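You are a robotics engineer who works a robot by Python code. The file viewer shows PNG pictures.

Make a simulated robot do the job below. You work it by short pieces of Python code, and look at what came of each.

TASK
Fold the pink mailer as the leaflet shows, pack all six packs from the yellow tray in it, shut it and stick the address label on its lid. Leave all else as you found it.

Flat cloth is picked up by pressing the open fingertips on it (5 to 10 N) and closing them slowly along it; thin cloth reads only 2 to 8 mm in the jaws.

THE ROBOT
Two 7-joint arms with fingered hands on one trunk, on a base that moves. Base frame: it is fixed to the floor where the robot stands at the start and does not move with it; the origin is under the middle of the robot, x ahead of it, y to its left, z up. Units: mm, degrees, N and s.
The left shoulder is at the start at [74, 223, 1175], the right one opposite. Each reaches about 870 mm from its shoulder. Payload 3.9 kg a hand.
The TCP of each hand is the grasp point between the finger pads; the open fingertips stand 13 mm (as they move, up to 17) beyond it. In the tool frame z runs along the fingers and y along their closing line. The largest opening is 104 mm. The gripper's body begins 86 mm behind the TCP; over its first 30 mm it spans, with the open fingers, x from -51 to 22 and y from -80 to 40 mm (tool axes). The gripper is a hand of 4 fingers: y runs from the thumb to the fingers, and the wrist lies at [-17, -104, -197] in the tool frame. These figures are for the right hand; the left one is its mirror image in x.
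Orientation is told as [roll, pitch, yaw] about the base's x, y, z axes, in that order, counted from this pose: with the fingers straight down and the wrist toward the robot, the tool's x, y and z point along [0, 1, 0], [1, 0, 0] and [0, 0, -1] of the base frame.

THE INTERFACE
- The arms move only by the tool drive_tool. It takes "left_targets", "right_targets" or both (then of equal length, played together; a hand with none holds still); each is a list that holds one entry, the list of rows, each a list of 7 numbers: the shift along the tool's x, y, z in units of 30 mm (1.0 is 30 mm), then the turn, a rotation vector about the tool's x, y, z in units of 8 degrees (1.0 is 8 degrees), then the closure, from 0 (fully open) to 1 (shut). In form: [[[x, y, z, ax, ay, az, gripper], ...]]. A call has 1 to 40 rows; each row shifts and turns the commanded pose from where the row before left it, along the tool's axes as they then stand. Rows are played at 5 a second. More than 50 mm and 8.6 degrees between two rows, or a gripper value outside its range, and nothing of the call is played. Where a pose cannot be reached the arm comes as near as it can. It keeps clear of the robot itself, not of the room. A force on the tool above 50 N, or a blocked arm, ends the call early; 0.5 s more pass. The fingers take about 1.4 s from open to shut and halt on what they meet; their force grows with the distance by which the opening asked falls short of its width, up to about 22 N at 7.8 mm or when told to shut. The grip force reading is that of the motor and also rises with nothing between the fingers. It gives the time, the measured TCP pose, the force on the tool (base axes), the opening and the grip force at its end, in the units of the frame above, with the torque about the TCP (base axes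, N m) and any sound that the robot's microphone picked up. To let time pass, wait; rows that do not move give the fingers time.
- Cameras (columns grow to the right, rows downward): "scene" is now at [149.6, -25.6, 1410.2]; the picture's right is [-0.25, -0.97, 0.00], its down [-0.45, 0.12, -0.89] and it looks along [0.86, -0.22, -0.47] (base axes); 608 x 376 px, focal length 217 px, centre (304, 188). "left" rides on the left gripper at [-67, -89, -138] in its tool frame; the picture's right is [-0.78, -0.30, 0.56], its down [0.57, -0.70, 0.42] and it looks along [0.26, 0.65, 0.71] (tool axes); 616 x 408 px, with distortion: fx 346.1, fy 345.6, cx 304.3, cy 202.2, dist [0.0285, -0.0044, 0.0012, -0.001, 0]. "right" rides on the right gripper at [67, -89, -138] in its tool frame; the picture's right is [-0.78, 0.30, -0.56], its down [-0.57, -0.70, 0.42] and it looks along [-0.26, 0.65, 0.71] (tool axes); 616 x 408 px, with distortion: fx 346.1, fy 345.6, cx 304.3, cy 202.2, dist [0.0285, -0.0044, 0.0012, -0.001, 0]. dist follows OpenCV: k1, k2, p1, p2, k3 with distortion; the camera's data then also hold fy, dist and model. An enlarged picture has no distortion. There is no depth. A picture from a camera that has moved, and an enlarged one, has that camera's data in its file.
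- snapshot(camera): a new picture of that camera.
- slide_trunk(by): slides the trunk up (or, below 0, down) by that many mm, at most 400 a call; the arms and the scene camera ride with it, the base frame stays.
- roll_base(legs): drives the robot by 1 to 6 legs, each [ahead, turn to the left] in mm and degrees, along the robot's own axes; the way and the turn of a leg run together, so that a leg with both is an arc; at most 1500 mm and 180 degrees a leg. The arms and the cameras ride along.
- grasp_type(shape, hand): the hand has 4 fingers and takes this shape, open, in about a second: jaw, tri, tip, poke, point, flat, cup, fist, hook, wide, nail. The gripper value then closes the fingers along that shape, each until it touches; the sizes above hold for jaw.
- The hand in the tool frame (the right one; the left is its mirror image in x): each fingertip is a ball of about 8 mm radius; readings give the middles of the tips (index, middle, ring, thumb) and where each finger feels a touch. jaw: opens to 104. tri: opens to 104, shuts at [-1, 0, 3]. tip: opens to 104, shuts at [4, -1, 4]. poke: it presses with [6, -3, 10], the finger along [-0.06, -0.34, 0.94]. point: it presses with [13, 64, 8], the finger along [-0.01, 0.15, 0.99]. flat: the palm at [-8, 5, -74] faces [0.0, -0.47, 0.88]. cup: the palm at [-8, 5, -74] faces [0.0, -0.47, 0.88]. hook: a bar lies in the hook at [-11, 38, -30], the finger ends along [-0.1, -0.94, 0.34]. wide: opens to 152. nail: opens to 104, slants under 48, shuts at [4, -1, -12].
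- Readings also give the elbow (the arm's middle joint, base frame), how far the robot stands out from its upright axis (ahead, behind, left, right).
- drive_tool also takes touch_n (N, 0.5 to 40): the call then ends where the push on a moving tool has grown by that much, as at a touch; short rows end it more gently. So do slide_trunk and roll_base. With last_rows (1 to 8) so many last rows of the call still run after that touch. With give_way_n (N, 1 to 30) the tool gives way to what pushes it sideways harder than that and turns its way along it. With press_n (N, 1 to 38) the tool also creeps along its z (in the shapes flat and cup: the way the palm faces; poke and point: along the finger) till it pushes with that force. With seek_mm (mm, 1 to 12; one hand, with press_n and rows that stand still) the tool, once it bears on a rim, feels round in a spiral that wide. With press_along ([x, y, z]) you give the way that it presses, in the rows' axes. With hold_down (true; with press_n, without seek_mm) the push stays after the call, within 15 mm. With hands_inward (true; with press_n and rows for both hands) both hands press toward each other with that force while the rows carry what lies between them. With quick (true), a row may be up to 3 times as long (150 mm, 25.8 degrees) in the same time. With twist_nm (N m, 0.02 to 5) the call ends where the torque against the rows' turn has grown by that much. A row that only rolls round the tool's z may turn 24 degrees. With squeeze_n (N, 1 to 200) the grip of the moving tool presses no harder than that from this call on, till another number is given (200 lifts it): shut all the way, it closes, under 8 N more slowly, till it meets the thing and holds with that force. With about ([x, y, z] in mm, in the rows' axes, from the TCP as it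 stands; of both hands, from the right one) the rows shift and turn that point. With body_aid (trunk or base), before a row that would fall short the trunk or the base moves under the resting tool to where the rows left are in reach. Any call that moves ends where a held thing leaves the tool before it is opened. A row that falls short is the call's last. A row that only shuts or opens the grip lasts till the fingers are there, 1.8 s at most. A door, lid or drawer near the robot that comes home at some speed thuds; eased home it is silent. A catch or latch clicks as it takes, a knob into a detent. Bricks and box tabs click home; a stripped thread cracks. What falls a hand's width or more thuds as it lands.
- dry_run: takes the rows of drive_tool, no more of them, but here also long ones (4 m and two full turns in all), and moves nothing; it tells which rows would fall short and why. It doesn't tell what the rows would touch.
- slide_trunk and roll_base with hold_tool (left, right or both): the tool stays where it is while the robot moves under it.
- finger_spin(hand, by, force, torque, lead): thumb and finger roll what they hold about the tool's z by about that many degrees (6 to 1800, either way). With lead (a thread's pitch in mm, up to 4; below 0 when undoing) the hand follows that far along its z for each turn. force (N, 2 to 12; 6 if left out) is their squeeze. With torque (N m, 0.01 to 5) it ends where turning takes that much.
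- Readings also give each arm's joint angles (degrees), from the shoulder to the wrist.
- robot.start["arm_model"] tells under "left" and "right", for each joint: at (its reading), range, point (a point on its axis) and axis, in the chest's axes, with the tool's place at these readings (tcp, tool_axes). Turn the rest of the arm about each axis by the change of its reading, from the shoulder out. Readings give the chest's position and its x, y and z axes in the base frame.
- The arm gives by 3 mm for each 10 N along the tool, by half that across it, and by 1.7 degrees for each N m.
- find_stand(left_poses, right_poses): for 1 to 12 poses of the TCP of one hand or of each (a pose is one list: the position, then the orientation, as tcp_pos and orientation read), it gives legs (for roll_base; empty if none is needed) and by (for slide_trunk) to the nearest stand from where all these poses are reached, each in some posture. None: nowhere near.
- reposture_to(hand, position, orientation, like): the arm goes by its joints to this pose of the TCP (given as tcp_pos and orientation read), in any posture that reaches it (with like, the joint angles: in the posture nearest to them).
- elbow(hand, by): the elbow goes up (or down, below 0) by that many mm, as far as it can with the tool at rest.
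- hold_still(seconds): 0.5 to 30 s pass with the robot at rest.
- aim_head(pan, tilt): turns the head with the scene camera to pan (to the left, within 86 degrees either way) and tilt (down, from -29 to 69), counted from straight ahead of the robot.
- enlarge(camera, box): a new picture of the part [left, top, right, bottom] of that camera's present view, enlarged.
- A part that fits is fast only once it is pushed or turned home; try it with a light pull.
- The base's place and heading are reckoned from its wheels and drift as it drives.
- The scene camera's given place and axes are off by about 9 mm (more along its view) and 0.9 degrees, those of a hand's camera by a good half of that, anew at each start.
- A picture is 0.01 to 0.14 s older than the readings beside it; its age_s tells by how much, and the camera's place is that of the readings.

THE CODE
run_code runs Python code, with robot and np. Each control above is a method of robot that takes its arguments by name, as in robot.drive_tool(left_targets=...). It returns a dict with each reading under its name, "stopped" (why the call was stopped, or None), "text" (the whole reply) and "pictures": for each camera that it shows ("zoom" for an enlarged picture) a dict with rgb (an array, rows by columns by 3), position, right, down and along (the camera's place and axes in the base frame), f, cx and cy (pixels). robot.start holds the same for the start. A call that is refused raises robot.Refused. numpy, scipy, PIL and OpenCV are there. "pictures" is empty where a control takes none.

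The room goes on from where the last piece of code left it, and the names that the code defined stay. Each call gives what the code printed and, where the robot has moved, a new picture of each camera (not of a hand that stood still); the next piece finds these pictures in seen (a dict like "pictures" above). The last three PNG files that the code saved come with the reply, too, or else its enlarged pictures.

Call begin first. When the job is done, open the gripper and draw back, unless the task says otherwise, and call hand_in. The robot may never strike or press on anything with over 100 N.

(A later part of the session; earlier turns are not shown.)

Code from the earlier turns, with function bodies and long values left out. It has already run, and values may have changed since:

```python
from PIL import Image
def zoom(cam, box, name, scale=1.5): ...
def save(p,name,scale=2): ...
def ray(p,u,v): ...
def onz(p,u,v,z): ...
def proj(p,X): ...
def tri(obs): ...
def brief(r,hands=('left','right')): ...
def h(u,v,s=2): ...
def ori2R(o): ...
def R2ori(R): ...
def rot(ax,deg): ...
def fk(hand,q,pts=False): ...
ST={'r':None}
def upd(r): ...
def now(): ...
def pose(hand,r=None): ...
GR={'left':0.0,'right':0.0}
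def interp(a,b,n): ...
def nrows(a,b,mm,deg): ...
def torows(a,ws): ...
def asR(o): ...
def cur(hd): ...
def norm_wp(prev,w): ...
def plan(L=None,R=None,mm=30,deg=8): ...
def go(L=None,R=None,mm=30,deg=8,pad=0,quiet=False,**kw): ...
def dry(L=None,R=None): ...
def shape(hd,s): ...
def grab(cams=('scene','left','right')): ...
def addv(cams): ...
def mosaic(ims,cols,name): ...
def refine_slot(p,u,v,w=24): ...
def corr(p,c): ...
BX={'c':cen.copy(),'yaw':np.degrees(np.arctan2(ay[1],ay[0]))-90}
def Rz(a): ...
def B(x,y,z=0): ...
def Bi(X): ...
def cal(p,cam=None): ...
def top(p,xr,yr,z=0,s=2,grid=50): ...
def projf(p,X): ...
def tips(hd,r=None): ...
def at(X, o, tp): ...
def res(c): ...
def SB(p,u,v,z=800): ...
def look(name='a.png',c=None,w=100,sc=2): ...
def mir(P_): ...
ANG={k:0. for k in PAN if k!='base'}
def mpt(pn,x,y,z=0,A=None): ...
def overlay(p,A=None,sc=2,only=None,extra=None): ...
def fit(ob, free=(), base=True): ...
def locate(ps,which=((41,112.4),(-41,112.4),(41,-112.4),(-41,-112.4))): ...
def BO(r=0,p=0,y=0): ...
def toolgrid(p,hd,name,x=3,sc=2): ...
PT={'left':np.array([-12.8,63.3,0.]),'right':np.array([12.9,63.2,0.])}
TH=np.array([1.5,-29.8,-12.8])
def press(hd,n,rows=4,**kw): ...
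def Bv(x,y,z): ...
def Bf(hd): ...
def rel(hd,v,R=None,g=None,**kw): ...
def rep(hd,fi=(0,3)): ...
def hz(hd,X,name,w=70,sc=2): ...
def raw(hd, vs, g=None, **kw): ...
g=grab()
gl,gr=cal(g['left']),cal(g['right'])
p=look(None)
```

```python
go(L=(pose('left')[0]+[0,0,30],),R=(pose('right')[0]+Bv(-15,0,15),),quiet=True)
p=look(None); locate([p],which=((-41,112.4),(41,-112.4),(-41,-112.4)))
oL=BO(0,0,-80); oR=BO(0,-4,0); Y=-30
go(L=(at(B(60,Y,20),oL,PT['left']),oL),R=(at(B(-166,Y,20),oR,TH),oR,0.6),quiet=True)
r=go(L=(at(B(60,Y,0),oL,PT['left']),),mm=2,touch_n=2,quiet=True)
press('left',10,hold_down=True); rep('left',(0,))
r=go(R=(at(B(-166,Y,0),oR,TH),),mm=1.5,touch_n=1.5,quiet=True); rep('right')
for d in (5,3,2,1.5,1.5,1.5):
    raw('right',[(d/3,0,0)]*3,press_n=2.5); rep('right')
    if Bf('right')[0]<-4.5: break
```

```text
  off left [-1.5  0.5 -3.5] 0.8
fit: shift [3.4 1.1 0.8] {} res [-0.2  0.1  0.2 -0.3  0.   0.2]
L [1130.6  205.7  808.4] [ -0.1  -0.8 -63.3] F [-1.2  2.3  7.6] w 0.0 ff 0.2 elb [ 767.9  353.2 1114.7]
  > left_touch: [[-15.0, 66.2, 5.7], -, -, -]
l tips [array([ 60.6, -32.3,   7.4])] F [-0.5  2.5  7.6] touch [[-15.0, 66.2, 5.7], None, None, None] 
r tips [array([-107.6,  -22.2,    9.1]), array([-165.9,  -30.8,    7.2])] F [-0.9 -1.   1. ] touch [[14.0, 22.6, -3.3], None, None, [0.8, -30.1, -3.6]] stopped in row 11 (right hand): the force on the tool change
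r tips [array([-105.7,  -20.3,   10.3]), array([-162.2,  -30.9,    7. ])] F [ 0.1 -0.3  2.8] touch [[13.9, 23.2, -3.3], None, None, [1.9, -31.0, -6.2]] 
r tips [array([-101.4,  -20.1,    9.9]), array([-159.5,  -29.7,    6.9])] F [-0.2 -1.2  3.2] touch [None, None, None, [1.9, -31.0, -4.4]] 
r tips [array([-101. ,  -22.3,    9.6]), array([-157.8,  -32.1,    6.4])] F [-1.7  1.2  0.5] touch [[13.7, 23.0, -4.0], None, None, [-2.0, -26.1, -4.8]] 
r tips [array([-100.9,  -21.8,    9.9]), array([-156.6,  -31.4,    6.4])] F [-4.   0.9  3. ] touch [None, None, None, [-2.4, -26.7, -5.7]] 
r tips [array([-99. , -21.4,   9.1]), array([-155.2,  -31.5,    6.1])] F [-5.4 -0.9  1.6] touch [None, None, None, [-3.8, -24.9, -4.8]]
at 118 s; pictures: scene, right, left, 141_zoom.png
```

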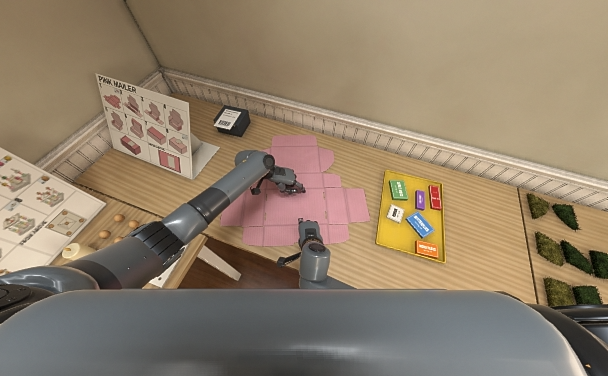

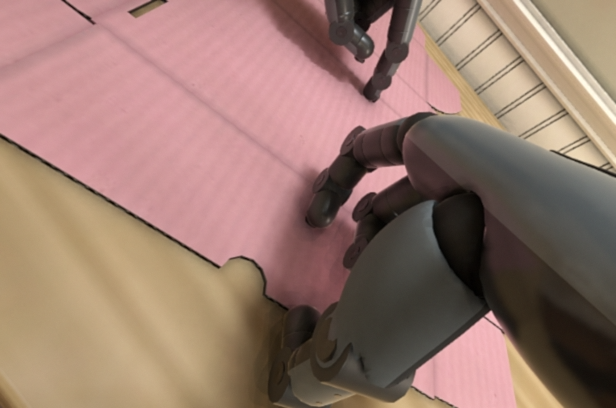

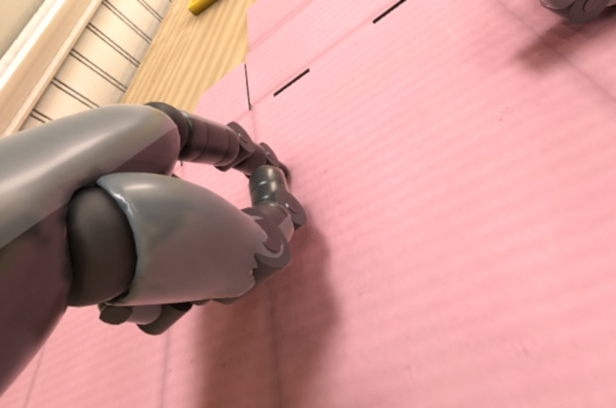

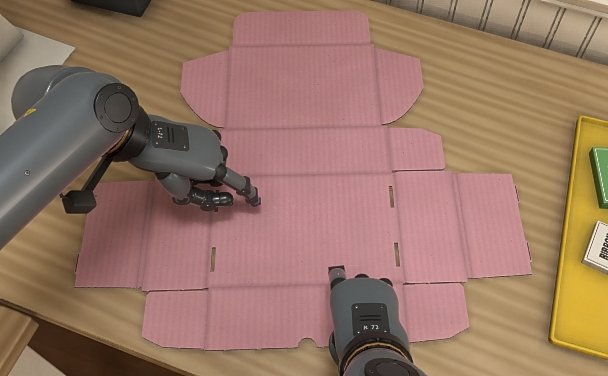

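```python
def arcsteps(R_,a0,a1,n,sx=1):
    a=np.radians(np.linspace(a0,a1,n+1)); x=-R_*np.cos(a)*sx; z=R_*np.sin(a)
    return [(dx,0,dz) for dx,dz in zip(np.diff(x),np.diff(z))]
a=0
for b in (4,10,20,30):
    raw('right',arcsteps(76,a,b,4)); a=b; rep('right')
    if ST['r'].get('right_touch') is None: break
p=look('a.png')
```

```text
r tips [array([-99. , -20.3,  15. ]), array([-155.3,  -30.4,   11.9])] F [-5.1 -0.3 -1.2] touch [None, None, None, [-4.5, -23.3, -5.4]] 
r tips [array([-98.6, -21. ,  20.4]), array([-154.8,  -31. ,   17.3])] F [-5.   0.4 -0.4] touch [None, None, None, [-4.1, -23.1, -5.5]] 
r tips [array([-95.6, -21.4,  34.3]), array([-151.8,  -31.5,   31.3])] F [-5.5 -0.5 -1.4] touch [None, None, None, [-3.4, -22.5, -4.9]] 
r tips [array([-91.4, -20.9,  46.4]), array([-147.9,  -31. ,   43.2])] F [-8.8 -0.1  0.2] touch [None, None, None, [-4.5, -24.7, -5.1]]
at 122 s; pictures: scene, right, a.png
```

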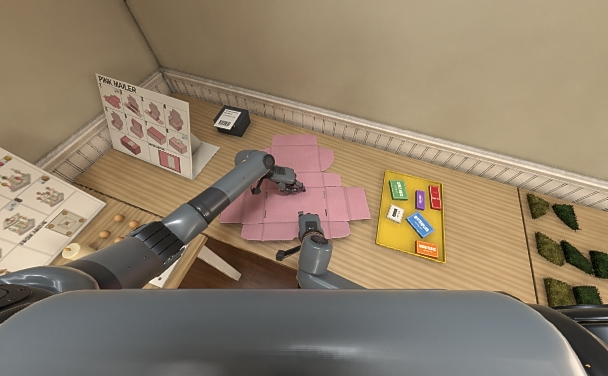

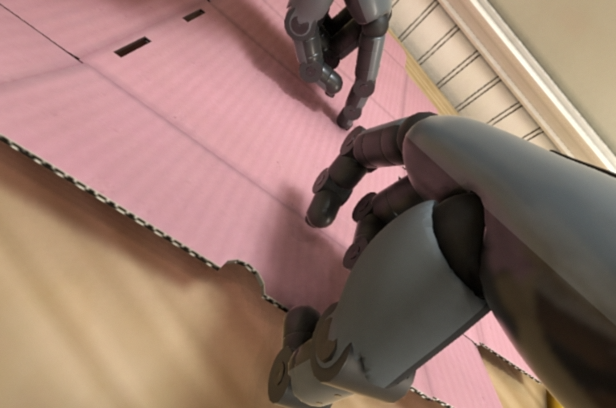

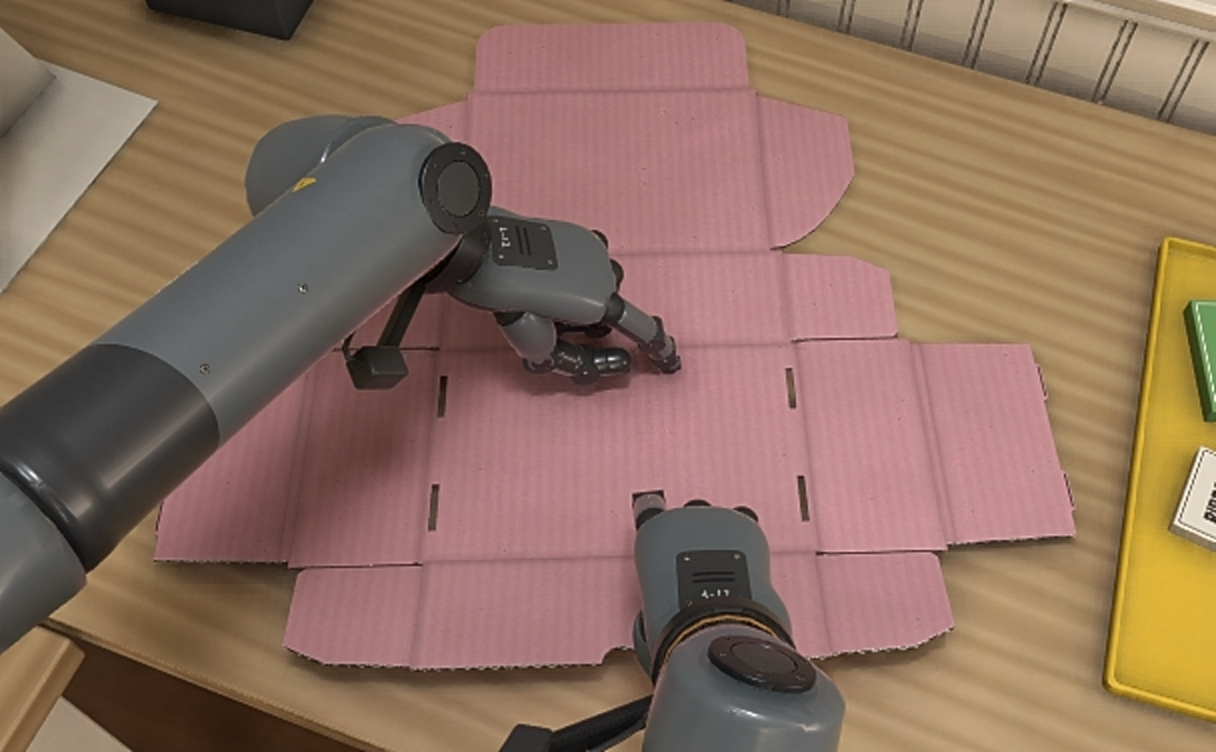

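```python
raw('right',arcsteps(77.5,30,2,12)); rep('right')
go(R=(pose('right')[0]+Bv(-12,0,0),),quiet=True)
go(L=(pose('left')[0]+[0,0,50],),R=(pose('right')[0]+Bv(0,0,15),),quiet=True)
shape('left','jaw')
oL=BO(0,0,-90)
go(L=(B(-15,62,45),oL,0.3),quiet=True,pad=2); print(ST['r']['left_fingertips'])
p=look(None); locate([p],which=((-41,112.4),(41,-112.4),(-41,-112.4)))
Image.fromarray(overlay(p)).save('a.png')
```

```text
r tips [array([-96.5, -20.9,  10.6]), array([-151.7,  -31.2,    8.3])] F [ 0.8  0.5 -0.2] touch None 
  off left [-2.3  1.7 -6.2] 1.5
[[-10.8, 38.4, 4.1], [10.8, 41.4, 3.5], [33.0, 44.2, 0.3], [0.1, -34.1, 3.3]]
fit: shift [13.1  4.1 -3.9] {} res [ 2.9  0.7  0.9 -0.6 -3.7  0.3]
at 129 s; pictures: scene, right, left, a.png
```

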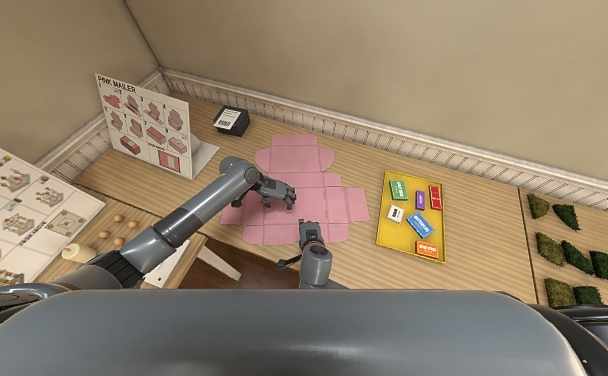

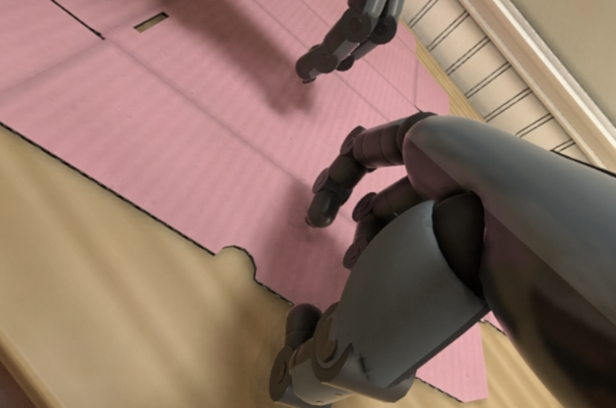

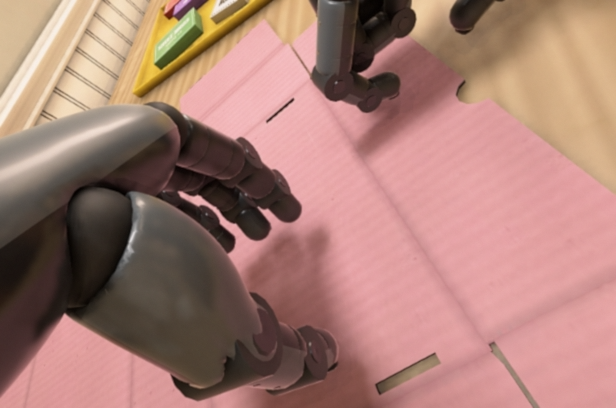

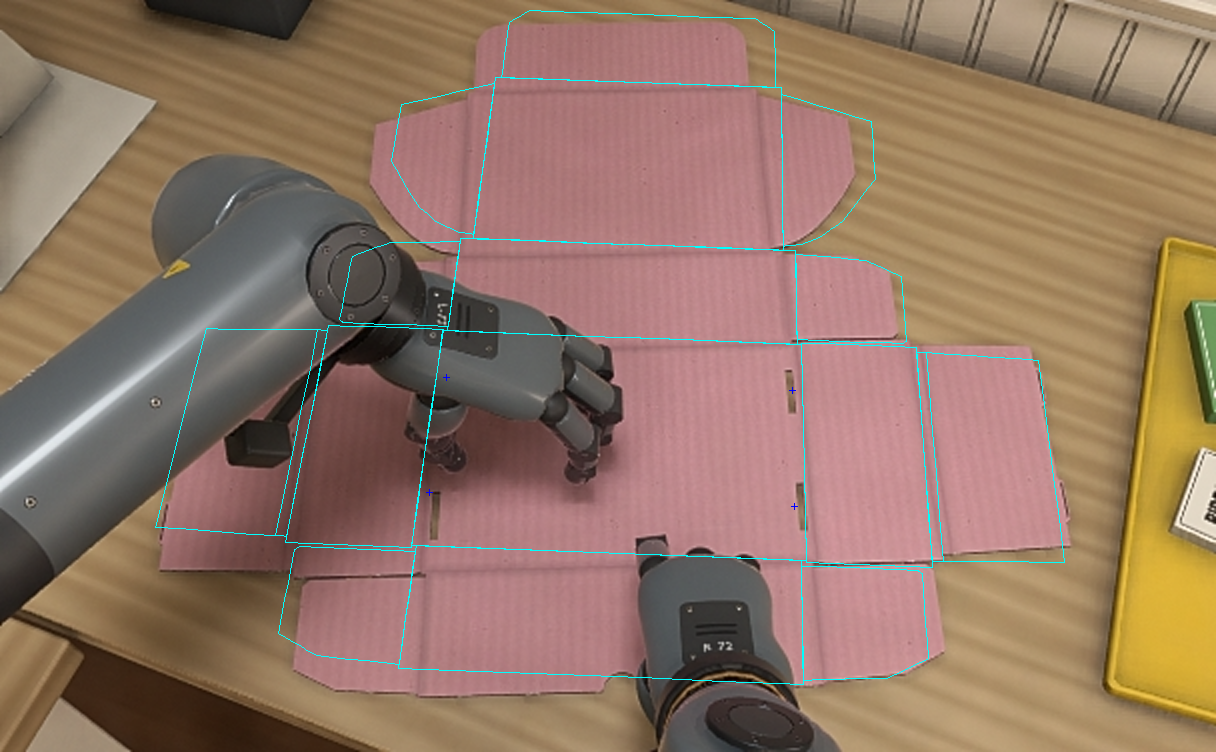

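```python
def F2(p,items,sc=2): return [(p,np.array(h(u,v,sc)),pn,xy) for (u,v),pn,xy in items]
fit(F2(p,[((435,515),'base',(-41,112.4)),((791,391),'base',(41,-112.4)),((802,506),'base',(-41,-112.4))])); print(BX)
oL=BO(0,0,-90); oR=BO(0,-4.5,0); Y=-45
go(L=(B(-15,62,22),oL,0.3),R=(at(B(-166,Y,20),oR,TH),oR,0.6),quiet=True)
r=go(L=(B(-15,62,0),),mm=2,touch_n=3,quiet=True)
press('left',16,hold_down=True,rows=6); rep('left',(0,1,3))
r=go(R=(at(B(-166,Y,0),oR,TH),),mm=1.5,touch_n=1.5,quiet=True); rep('right')
for d in (5,3,2,1.5,1.5,1.5):
    raw('right',[(d/3,0,0)]*3,press_n=2.5); rep('right')
    if Bf('right')[0]<-3.5: break
a=0
for b in (10,20,30):
    raw('right',arcsteps(77,a,b,5)); a=b; rep('right')
    if ST['r'].get('right_touch') is None: break
p=look(None); ANG['F']=a; Image.fromarray(overlay(p)).save('a.png')
```

```text
fit: shift [-7.1 -4.1  3.9] {} res [-0.   0.   0.1 -0.3 -0.1  0.2]
{'c': array([1086.4,  156.8,  802. ]), 'yaw': np.float64(16.811281219319326)}
L [1053.2  210.8  815.3] [  0.3  -0.5 -73.3] F [-3.5  1.2 16.7] w 75.5 ff 6.4 elb [ 709.4  387.6 1104.7]
  > left_touch: [-, [10.4, 43.8, 12.8], -, [-3.6, -52.4, 11.2]]
l tips [array([-27. ,  16.8,   9.8]), array([-5. , 17.9,  9. ]), array([-16.1, 106.9,   9.8])] F [-3.   2.2 16.7] touch [None, [10.4, 43.8, 12.8], None, [-3.6, -52.4, 11.2]] 
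r tips [array([-109.6,  -36.5,   10.1]), array([-165.1,  -47.3,    6.3])] F [-0.2 -0.1  0.6] touch [None, None, None, [2.4, -30.9, -4.3]] stopped in row 13 (right hand): the force on the tool change
r tips [array([-103.9,  -36.1,   10.9]), array([-159.8,  -44.6,    6.9])] F [ 0.1 -0.8  1.2] touch [None, None, None, [2.3, -32.5, -4.6]] 
r tips [array([-102.6,  -35. ,   10.1]), array([-158.5,  -43.5,    6.2])] F [-3.2  0.4  1.9] touch [None, None, None, [-0.9, -27.0, -5.1]] 
r tips [array([-100.7,  -36.3,   10.4]), array([-157.4,  -47.1,    6.5])] F [-4.8  0.7  4.9] touch [None, None, None, [-1.7, -26.8, -4.9]] 
r tips [array([-99.1, -35.6,  20.7]), array([-155.9,  -46.4,   16.7])] F [-4.1  0.4 -1.1] touch [None, None, None, [-4.8, -23.7, -5.2]] 
r tips [array([-91.5, -35.5,  34.3]), array([-147.2,  -45.4,   30.7])] F [ 0.1 -0.   0.3] touch None
at 143 s; pictures: scene, right, left, a.png
```

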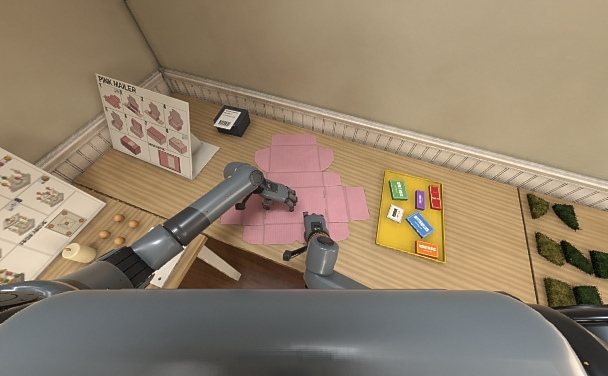

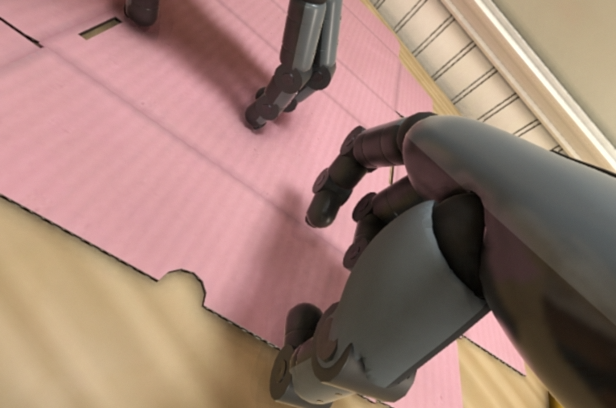

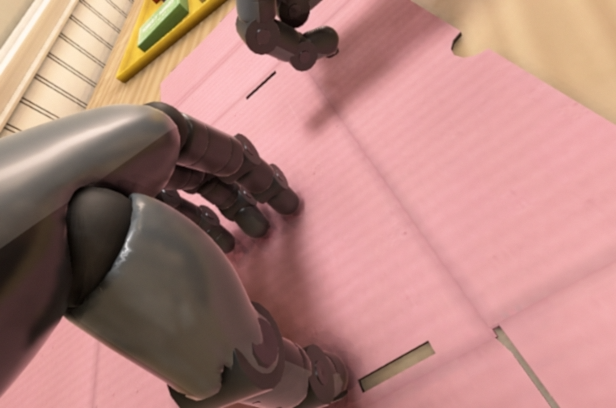

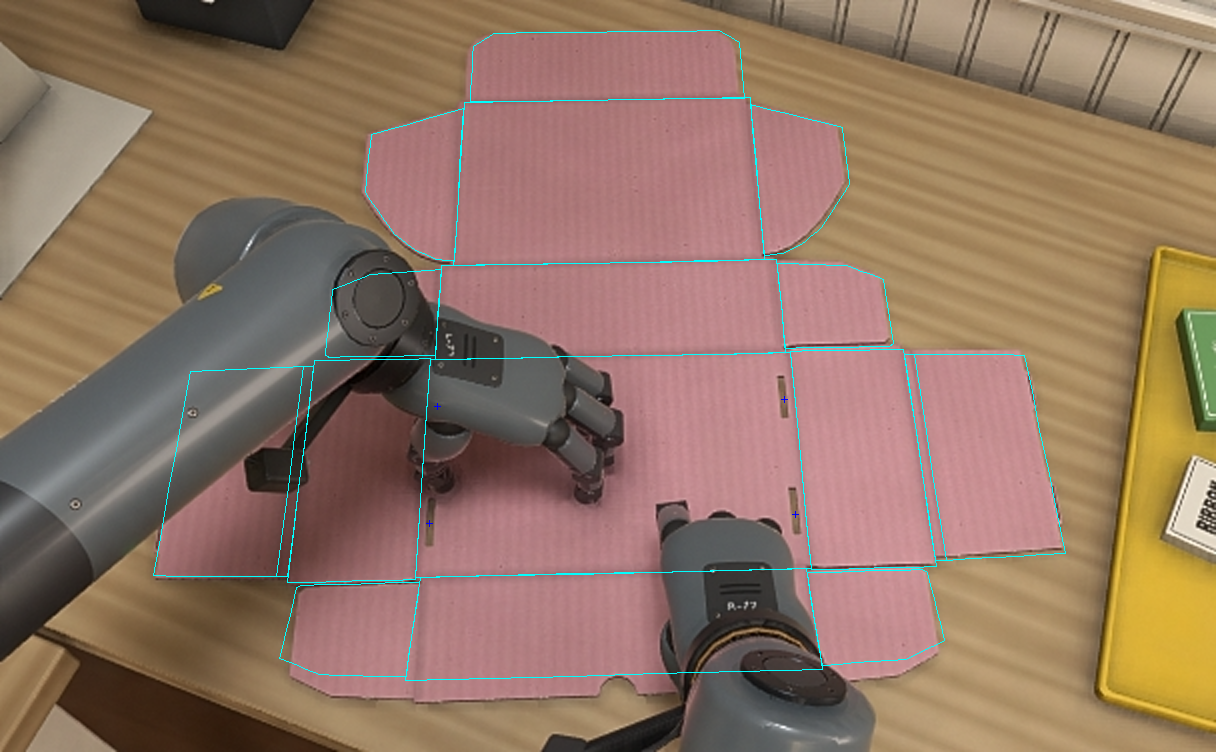

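```python
ANG['F']=0
go(R=(B(-60,-200,200),BO(0,0,20)),quiet=True)
s=cal(grab(('scene',))['scene'])
pz=robot.enlarge(camera='scene',box=[170,150,480,342])['pictures']['zoom']; pz['cam']='scene'; pz=cal(pz); save(pz,'a.png',2)
```

```text
at 145 s; pictures: scene, right, a.png
```

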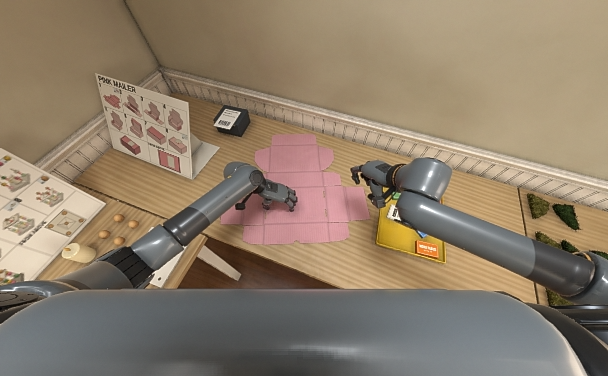

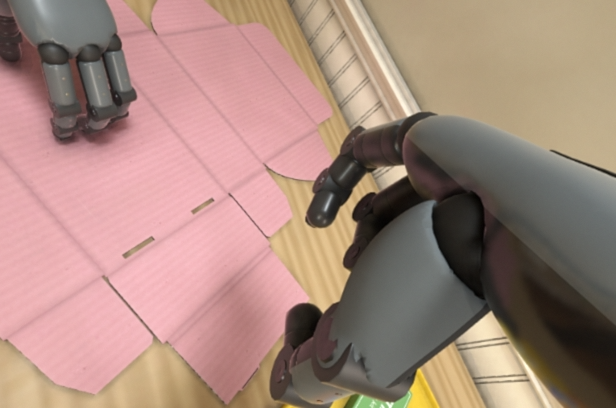

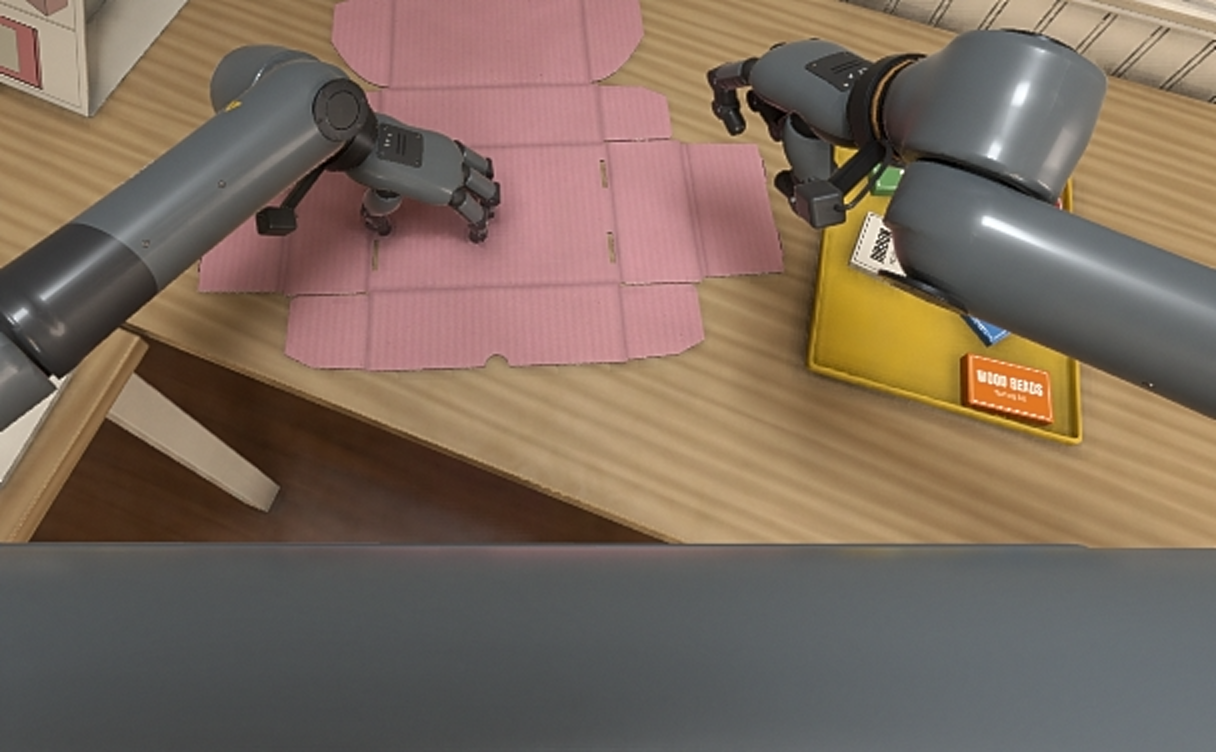

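```python
def G(p,u,v,z=800,sc=2): return onz(p,*h(u,v,sc),z)
E1,E2=G(pz,200,354),G(pz,670,540); print(E1,E2); d=(E1-E2)/np.linalg.norm(E1-E2); TY=np.degrees(np.arctan2(d[1],d[0]))-90; print(TY)
print('left table corner',G(pz,141,336),G(pz,0,545),'leg foot',G(pz,269,512,0),G(pz,280,487,0))
print('tray',G(pz,808,362,812),G(pz,1082,440,812),G(pz,835,150,812))
n=np.array([np.cos(np.radians(TY)),np.sin(np.radians(TY)),0])
def TB(X): return np.array([(X-E1)@n,(X-E1)@d,X[2]])
print('in table frame: blank',TB(BX['c']),'tray',TB(G(pz,808,362,812)),TB(G(pz,835,150,812)),'ltable',TB(G(pz,141,336)),'leg',TB(G(pz,269,512,0)),'leaflet',TB(G(pz,89,116)),'robot',TB(np.r_[ST['r']['robot x, y, heading'][:2],0]))
```

```text
[884.5 369.8 800. ] [843.6 -60.7 800. ]
-5.420822445477441
left table corner [885.7 428.1 800. ] [702.  452.2 800. ] leg foot [836.7 492.4   0. ] [878.2 490.6   0. ]
tray [1015. -152.  812.] [1008.3 -382.   812. ] [1243.5 -158.8  812. ]
in table frame: blank [ 221.1 -193.   802. ] tray [ 179.2 -507.1  812. ] [ 407.4 -492.3  812. ] ltable [ -4.3  58.1 800. ] leg [-59.1 117.5   0. ] leaflet [179.  242.8 800. ] robot [-230.9 -373.3    0. ]
at 145 s; pictures: none, as the robot has not moved
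```

```python
TE={'o':E1.copy(),'yaw':TY}
def T(x,y,z=800): return np.r_[(TE['o']+Rz(TE['yaw'])@[x,y,0])[:2],z]
newc=T(114,-165,802); dy=TY-BX['yaw']
pL,RL=pose('left'); tgt=(newc+Rz(dy)@(pL-BX['c']),Rz(dy)@RL)
dry(L=tgt)
press('left',6,rows=5)
pL,RL=pose('left'); tgt=(newc+Rz(dy)@(pL-BX['c']),Rz(dy)@RL)
r=go(L=tgt,mm=5,deg=1.5,press_n=6)
BX['c']=newc; BX['yaw']=TY
p=look(None); Image.fromarray(overlay(p)).save('a.png')
```

```text
every row is in reach
left fingertips at the last pose, as now bent (base frame): [[956.0, 215.0, 804.0], [978.0, 214.0, 805.0], [1000.0, 210.0, 808.0], [975.0, 302.0, 805.0]]
L [1054.5  211.3  814.4] [  0.2  -0.4 -73.1] F [2.  0.2 6.4] w 71.8 ff 0.4 elb [ 706.3  391.6 1102.3]
  > left_touch: [-, [10.1, 42.8, 13.6], -, [-5.0, -49.7, 11.6]]
L [973.  255.5 815.4] [ -0.1  -0.5 -95.2] F [ 3.  -0.6  6.1] w 73.7 ff 0.1 elb [ 673.5  430.1 1122.1]
  > left_touch: [-, [11.0, 44.6, 12.4], -, [-3.7, -52.1, 12.4]]
at 151 s; pictures: scene, left, a.png
```

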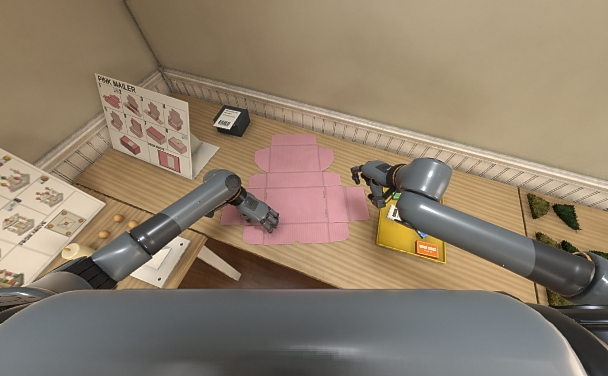

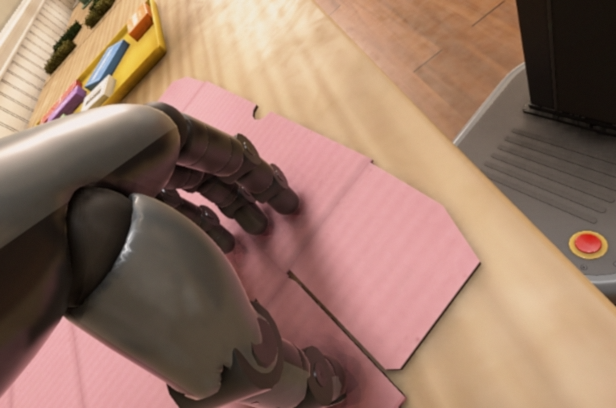

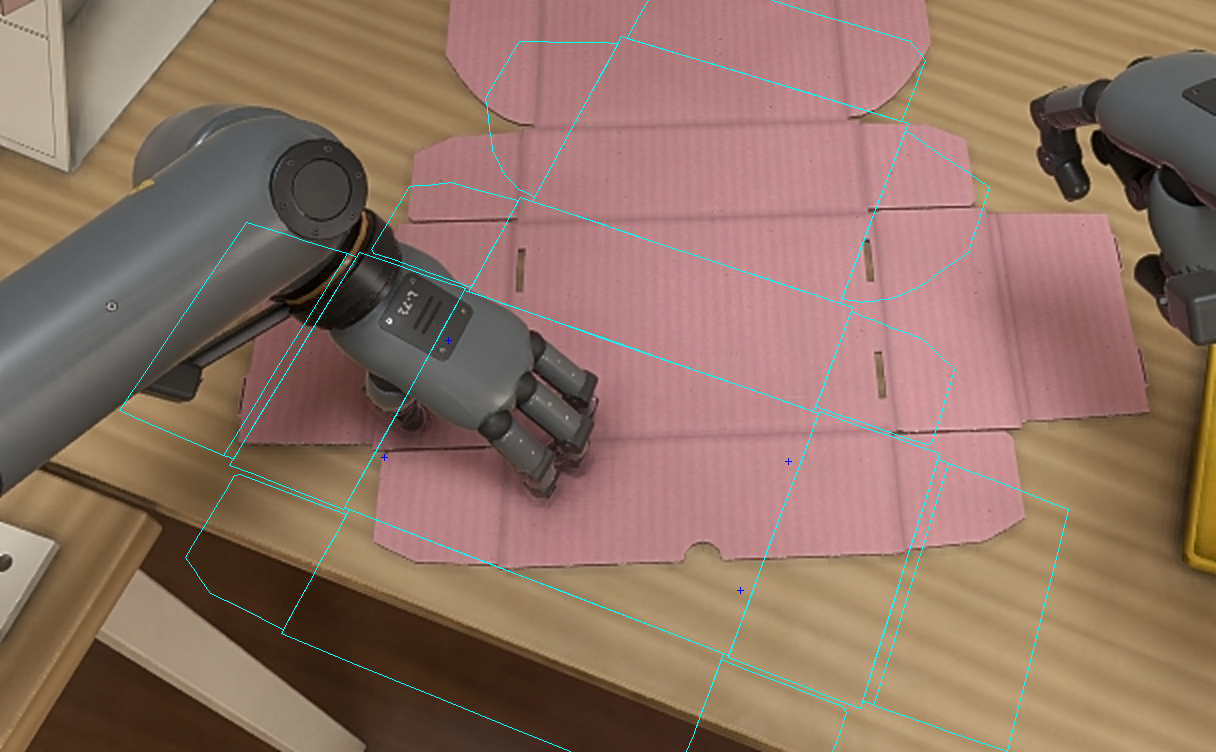

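```python
go(L=(pose('left')[0]+[0,0,90],),quiet=True)
BX['c']=np.array([1086.4,156.8,802.]); BX['yaw']=16.8
fit(F2(p,[((521,270),'base',(41,112.4)),((869,260),'base',(41,-112.4)),((880,374),'base',(-41,-112.4))])); print(BX)
shape('left','flat'); shape('right','flat')
MF={'left':np.array([10.3,100.6,-13.5]),'right':np.array([-10.3,100.6,-13.5])}
oL=BO(0,-12,-30); oR=BO(0,-12,25)
go(L=(at(B(50,95,60),oL,MF['left']),oL),R=(at(B(50,-95,60),oR,MF['right']),oR),quiet=True)
go(L=(at(B(50,95,20),oL,MF['left']),oL),R=(at(B(50,-95,20),oR,MF['right']),oR),quiet=True)
rep('left',(0,1,2,3)); rep('right',(0,1,2,3))
for hd in ('left','right'):
    rel(hd,(0,0,-20),mm=2,touch_n=3,quiet=True); rep(hd,(0,1,2,3))
def dragto(newc,newyaw,n=4,mm=4):
    dy=newyaw-BX['yaw']; tg={}
    for hd in ('left','right'):
        q,R=pose(hd); tg[hd[0].upper()]=(newc+Rz(dy)@(q-BX['c']),Rz(dy)@R)
    go(**tg,mm=mm,deg=1.5,press_n=n,quiet=True); BX['c']=np.array(newc); BX['yaw']=newyaw; rep('left',(1,)); rep('right',(1,))
old=(BX['c'].copy(),BX['yaw'])
dragto(BX['c']+(newc-BX['c'])*0.2,BX['yaw']+(TY-BX['yaw'])*0.2)
p=look(None); Image.fromarray(overlay(p)).save('a.png')
```

```text
off left [-1.1  3.8 -4.7] 0.4
fit: shift [1.  0.3 0.6] {} res [-0.3 -0.2 -0.1 -0.4  0.4  0.4]
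{'c': array([1087.4,  157.1,  802. ]), 'yaw': np.float64(17.381114175856826)}
  off left [-0.5 -2.2  2.7] 0.4
  off right [-3.4 -1.5  0.7] 0.5
l tips [array([32. , 77.2, 29.6]), array([54. , 95. , 26.7]), array([ 60.3, 123.9,  30.5]), array([-18.2,  76. ,  43.5])] F [-0.4  0.3 -0.2] touch None 
r tips [array([ 35. , -72.5,  28.7]), array([ 54.8, -93.4,  25.6]), array([  58.8, -123.4,   28.4]), array([-14.8, -68.9,  43.6])] F [-0.5  0.3 -0.8] touch None 
l tips [array([30. , 75.7,  8.3]), array([54.2, 93.7,  8.2]), array([ 59.6, 123.9,   9.2]), array([-19. ,  75.9,  22.2])] F [ 0.3 -0.3  0.1] touch [None, [11.2, 104.7, -14.6], None, None] 
r tips [array([ 36.2, -73.7,   8.3]), array([ 56.7, -94.7,   6.3]), array([  59.9, -124.7,    7.9]), array([-13.7, -70.1,  23.1])] F [ 1.  -0.9  1.9] touch [None, [-11.1, 105.1, -14.4], None, None] 
l tips [array([55.4, 93.2,  8.7])] F [0.2 0.1 3.6] touch [None, [11.2, 105.5, -13.7], None, None] 
r tips [array([ 54.3, -94.2,   7.5])] F [0.3 0.2 1.3] touch [None, [-10.4, 105.2, -13.2], None, None]
at 166 s; pictures: scene, right, left, a.png
```

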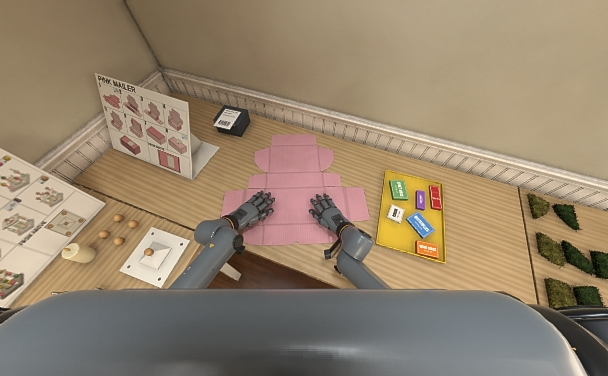

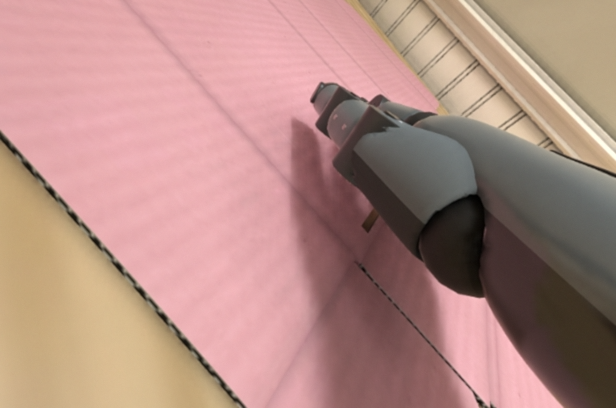

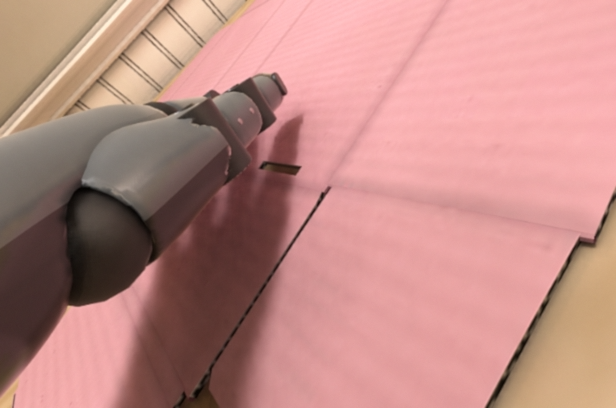

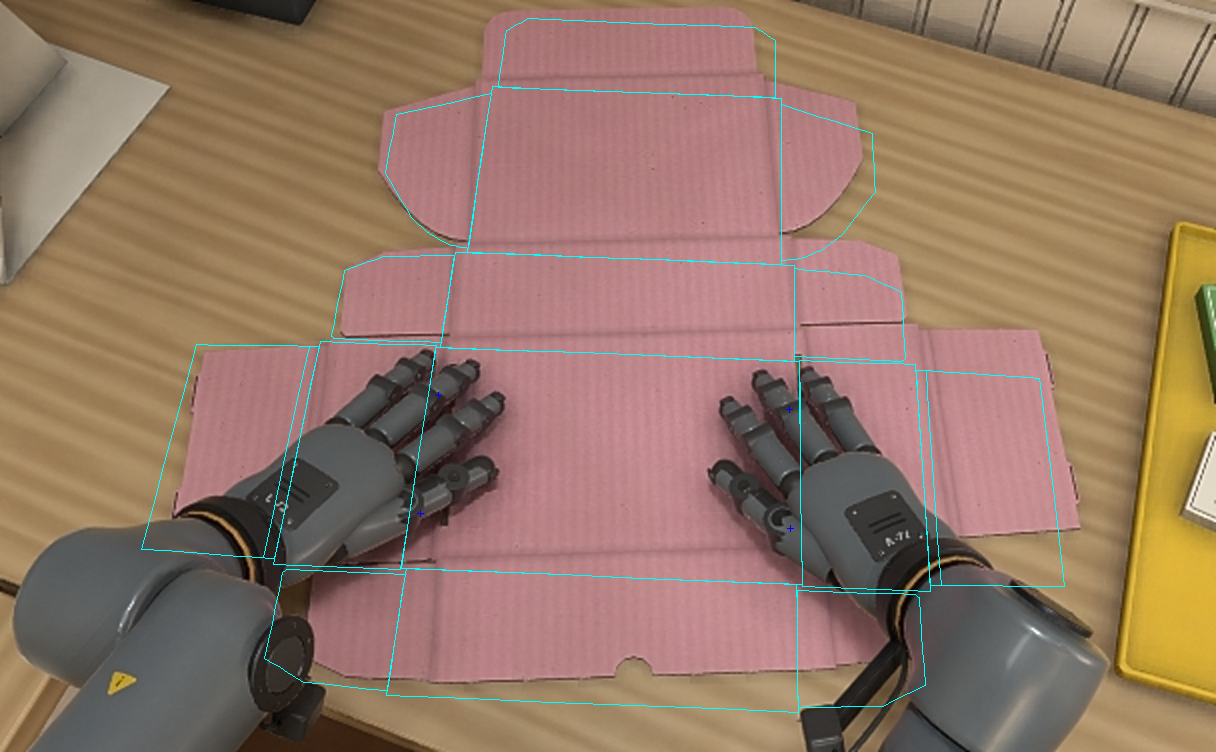

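```python
BX['c'],BX['yaw']=old[0].copy(),old[1]
r=upd(robot.drive_tool(left_targets=[[[0]*7]*8],right_targets=[[[0]*7]*8],press_n=9)); rep('left',(1,)); rep('right',(1,))
dragto(BX['c']+(newc-BX['c'])*0.2,BX['yaw']+(TY-BX['yaw'])*0.2,n=9,mm=3)
print(ST['r']['text'])
p=look(None); Image.fromarray(overlay(p)).save('a.png')
```

```text
l tips [array([ 44. , 104.2,   5.6])] F [ 0.8 -0.2  8.6] touch [[-17.0, 94.9, -17.4], [10.8, 106.0, -16.5], [39.9, 95.9, -18.2], None] 
r tips [array([ 29.1, -85.5,   6.8])] F [ 1.3 -0.2  8.5] touch [[16.8, 94.3, -18.8], [-11.3, 105.9, -16.4], [-38.8, 96.2, -17.9], None] 
  off right [ 0.9 -1.9  2.9] 0.6
l tips [array([ 42.2, 104.4,   5.8])] F [ 2.  -1.6  8.4] touch [None, [10.6, 103.6, -13.4], [39.3, 95.3, -16.4], None] 
r tips [array([ 30.9, -87.3,   6.7])] F [ 0.8 -2.1  6.1] touch [None, [-10.7, 105.1, -14.7], None, None] 
time: 170.8
left_tcp_pos: [990.3, 301.7, 764.7]
left_orientation: [0.2, -13.5, -21.6]
left_ft_force: [2.3, -1.1, 8.4]
left_torque: [-0.13, -0.71, -0.08]
left_width: 0.0
left_finger_force: 0.0
left_shape: flat
left_fingertips: [[-17.0, 95.5, -23.1], [10.7, 104.4, -19.2], [38.9, 95.9, -22.2], [-41.4, 56.3, -46.5]]
left_touch: [-, [10.6, 103.6, -13.4], [39.3, 95.3, -16.4], -]
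left_joint angles: [-13.1, 30.9, -31.5, 96.3, 38.2, -19.8, -22.5]
left_elbow: [549.0, 377.1, 1096.3]
right_tcp_pos: [1026.0, 42.0, 765.1]
right_orientation: [0.2, -13.2, 32.8]
right_ft_force: [1.3, -1.9, 6.1]
right_torque: [0.34, -0.53, -0.28]
right_width: 0.0
right_finger_force: 0.1
right_shape: flat
right_fingertips: [[17.0, 95.3, -24.6], [-11.3, 107.0, -19.7], [-38.7, 96.7, -23.5], [41.3, 56.7, -47.0]]
right_touch: [-, [-10.7, 105.1, -14.7], -, -]
right_joint angles: [-22.5, 11.8, -34.6, 88.7, -37.0, -17.3, 42.1]
right_elbow: [661.6, -235.0, 1078.7]
left joints allow a turn about the tool's z of: [20.0, -30.0]
right joints allow a turn about the tool's z of: [10.0, -340.0]
trunk travel left (down, up): [-804.0, 136.0]
robot x, y, heading: [619.3, 20.0, 14.9]
stands out: [538.0, 236.0, 434.0, 332.0]
chest position: [618.2, 19.9, 1350.8]
chest axes: [[0.966, 0.2584, 0.0008], [-0.2584, 0.966, 0.0007], [-0.0006, -0.0009, 1.0]]
head pan, tilt: [0.0, 58.0]
at 171 s; pictures: scene, right, left, a.png
```

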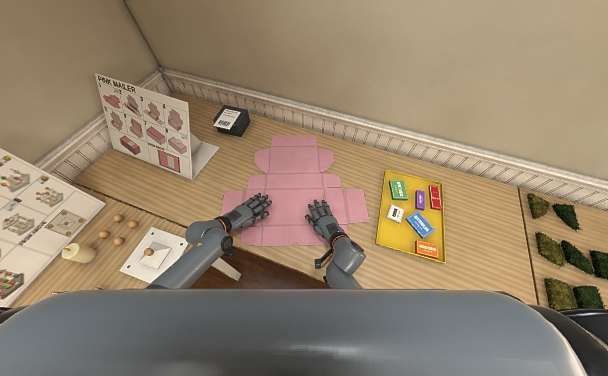

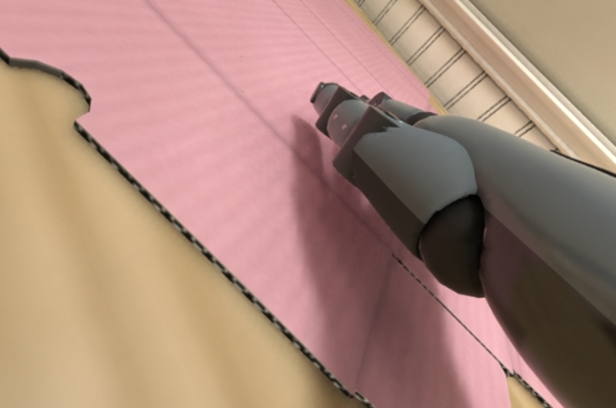

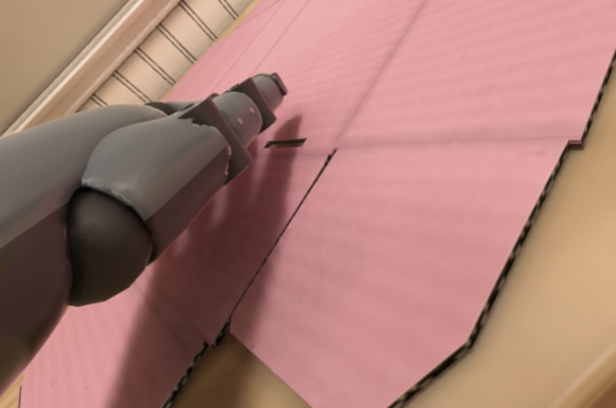

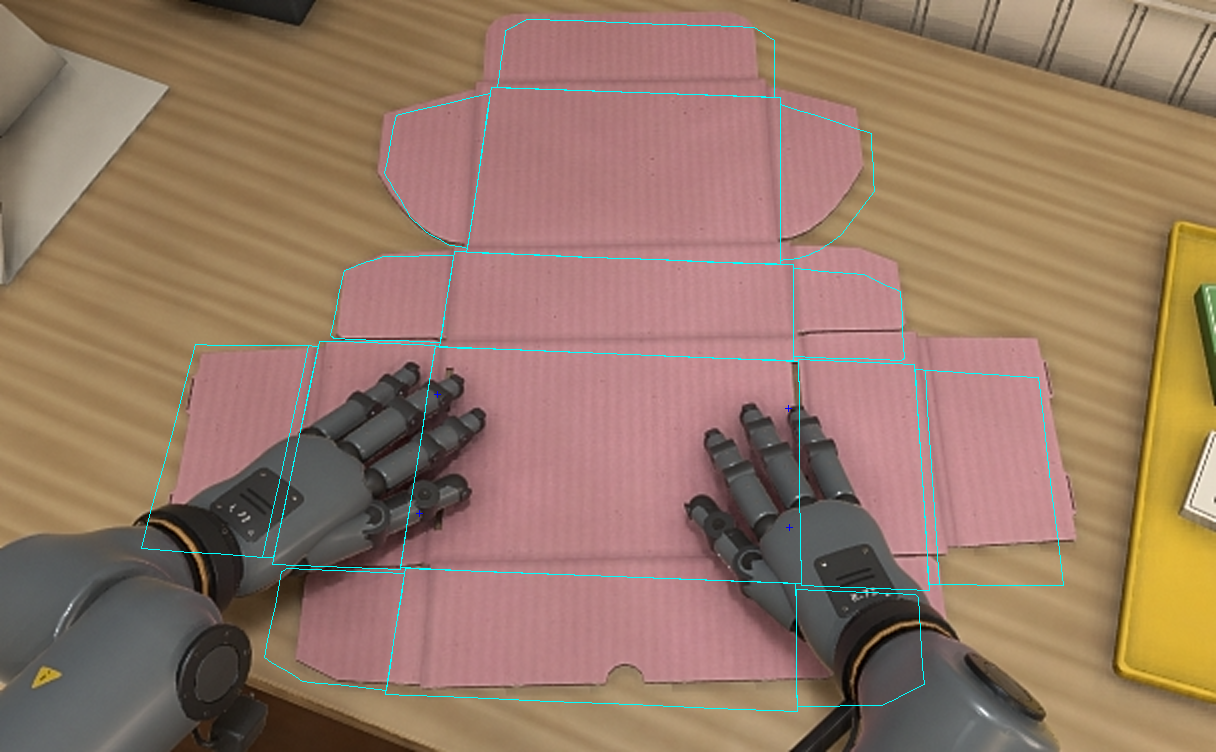

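```python
go(L=(pose('left')[0]+[0,0,120],),R=(pose('right')[0]+[0,0,120],),quiet=True)
shape('left','nail'); shape('right','nail')
BX['c'],BX['yaw']=old[0].copy(),old[1]
IX={'right':np.array([10.4,27.5,-11.9]),'left':np.array([-10.4,27.5,-11.9])}
THB={'right':TH,'left':TH*[-1,1,1]}
o=BO(0,7,0)
go(L=(at(B(95,235,130),o,IX['left']),o,0.6),R=(at(B(95,-235,130),o,IX['right']),o,0.6),quiet=True)
p=look(None); locate([p]); print(BX)
o=BO(0,7,0)
go(L=(at(B(88,235,20),o,IX['left']),o,0.6),R=(at(B(88,-235,20),o,IX['right']),o,0.6),quiet=True)
for hd in ('left','right'):
    rel(hd,(0,0,-18),mm=1.5,touch_n=1.5,quiet=True); rep(hd)
Image.fromarray(overlay(look(None,w=120))).save('a.png')
```

```text
off left [ 1.4 -1.9 -6.1] 1.7
  off right [ 2.2  1.9 -3.7] 1.3
  off right [-2.8 -1.4  0.1] 0.2
fit: shift [-7.6  2.3 -0.8] {} res [ 0.   0.   0.  -0.  -0.1 -0.2  0.   0.2]
{'c': array([1079.8,  159.5,  802. ]), 'yaw': np.float64(16.54754364781251)}
  off left [-1.1  2.5  2. ] 0.5
l tips [array([ 89.1, 237.7,   6.3]), array([ 31.5, 247.5,  15.1])] F [0.  0.7 0.5] touch [[-10.5, 27.5, -3.8], None, None, None] stopped in row 11 (left hand): the force on the tool changed
r tips [array([  88.8, -235.1,    7.2]), array([  32.1, -243.6,   14.5])] F [-0.  -0.7  0.8] touch [[9.7, 28.5, -5.6], None, None, None] stopped in row 12 (right hand): the force on the tool change
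at 183 s; pictures: scene, right, left, a.png
```

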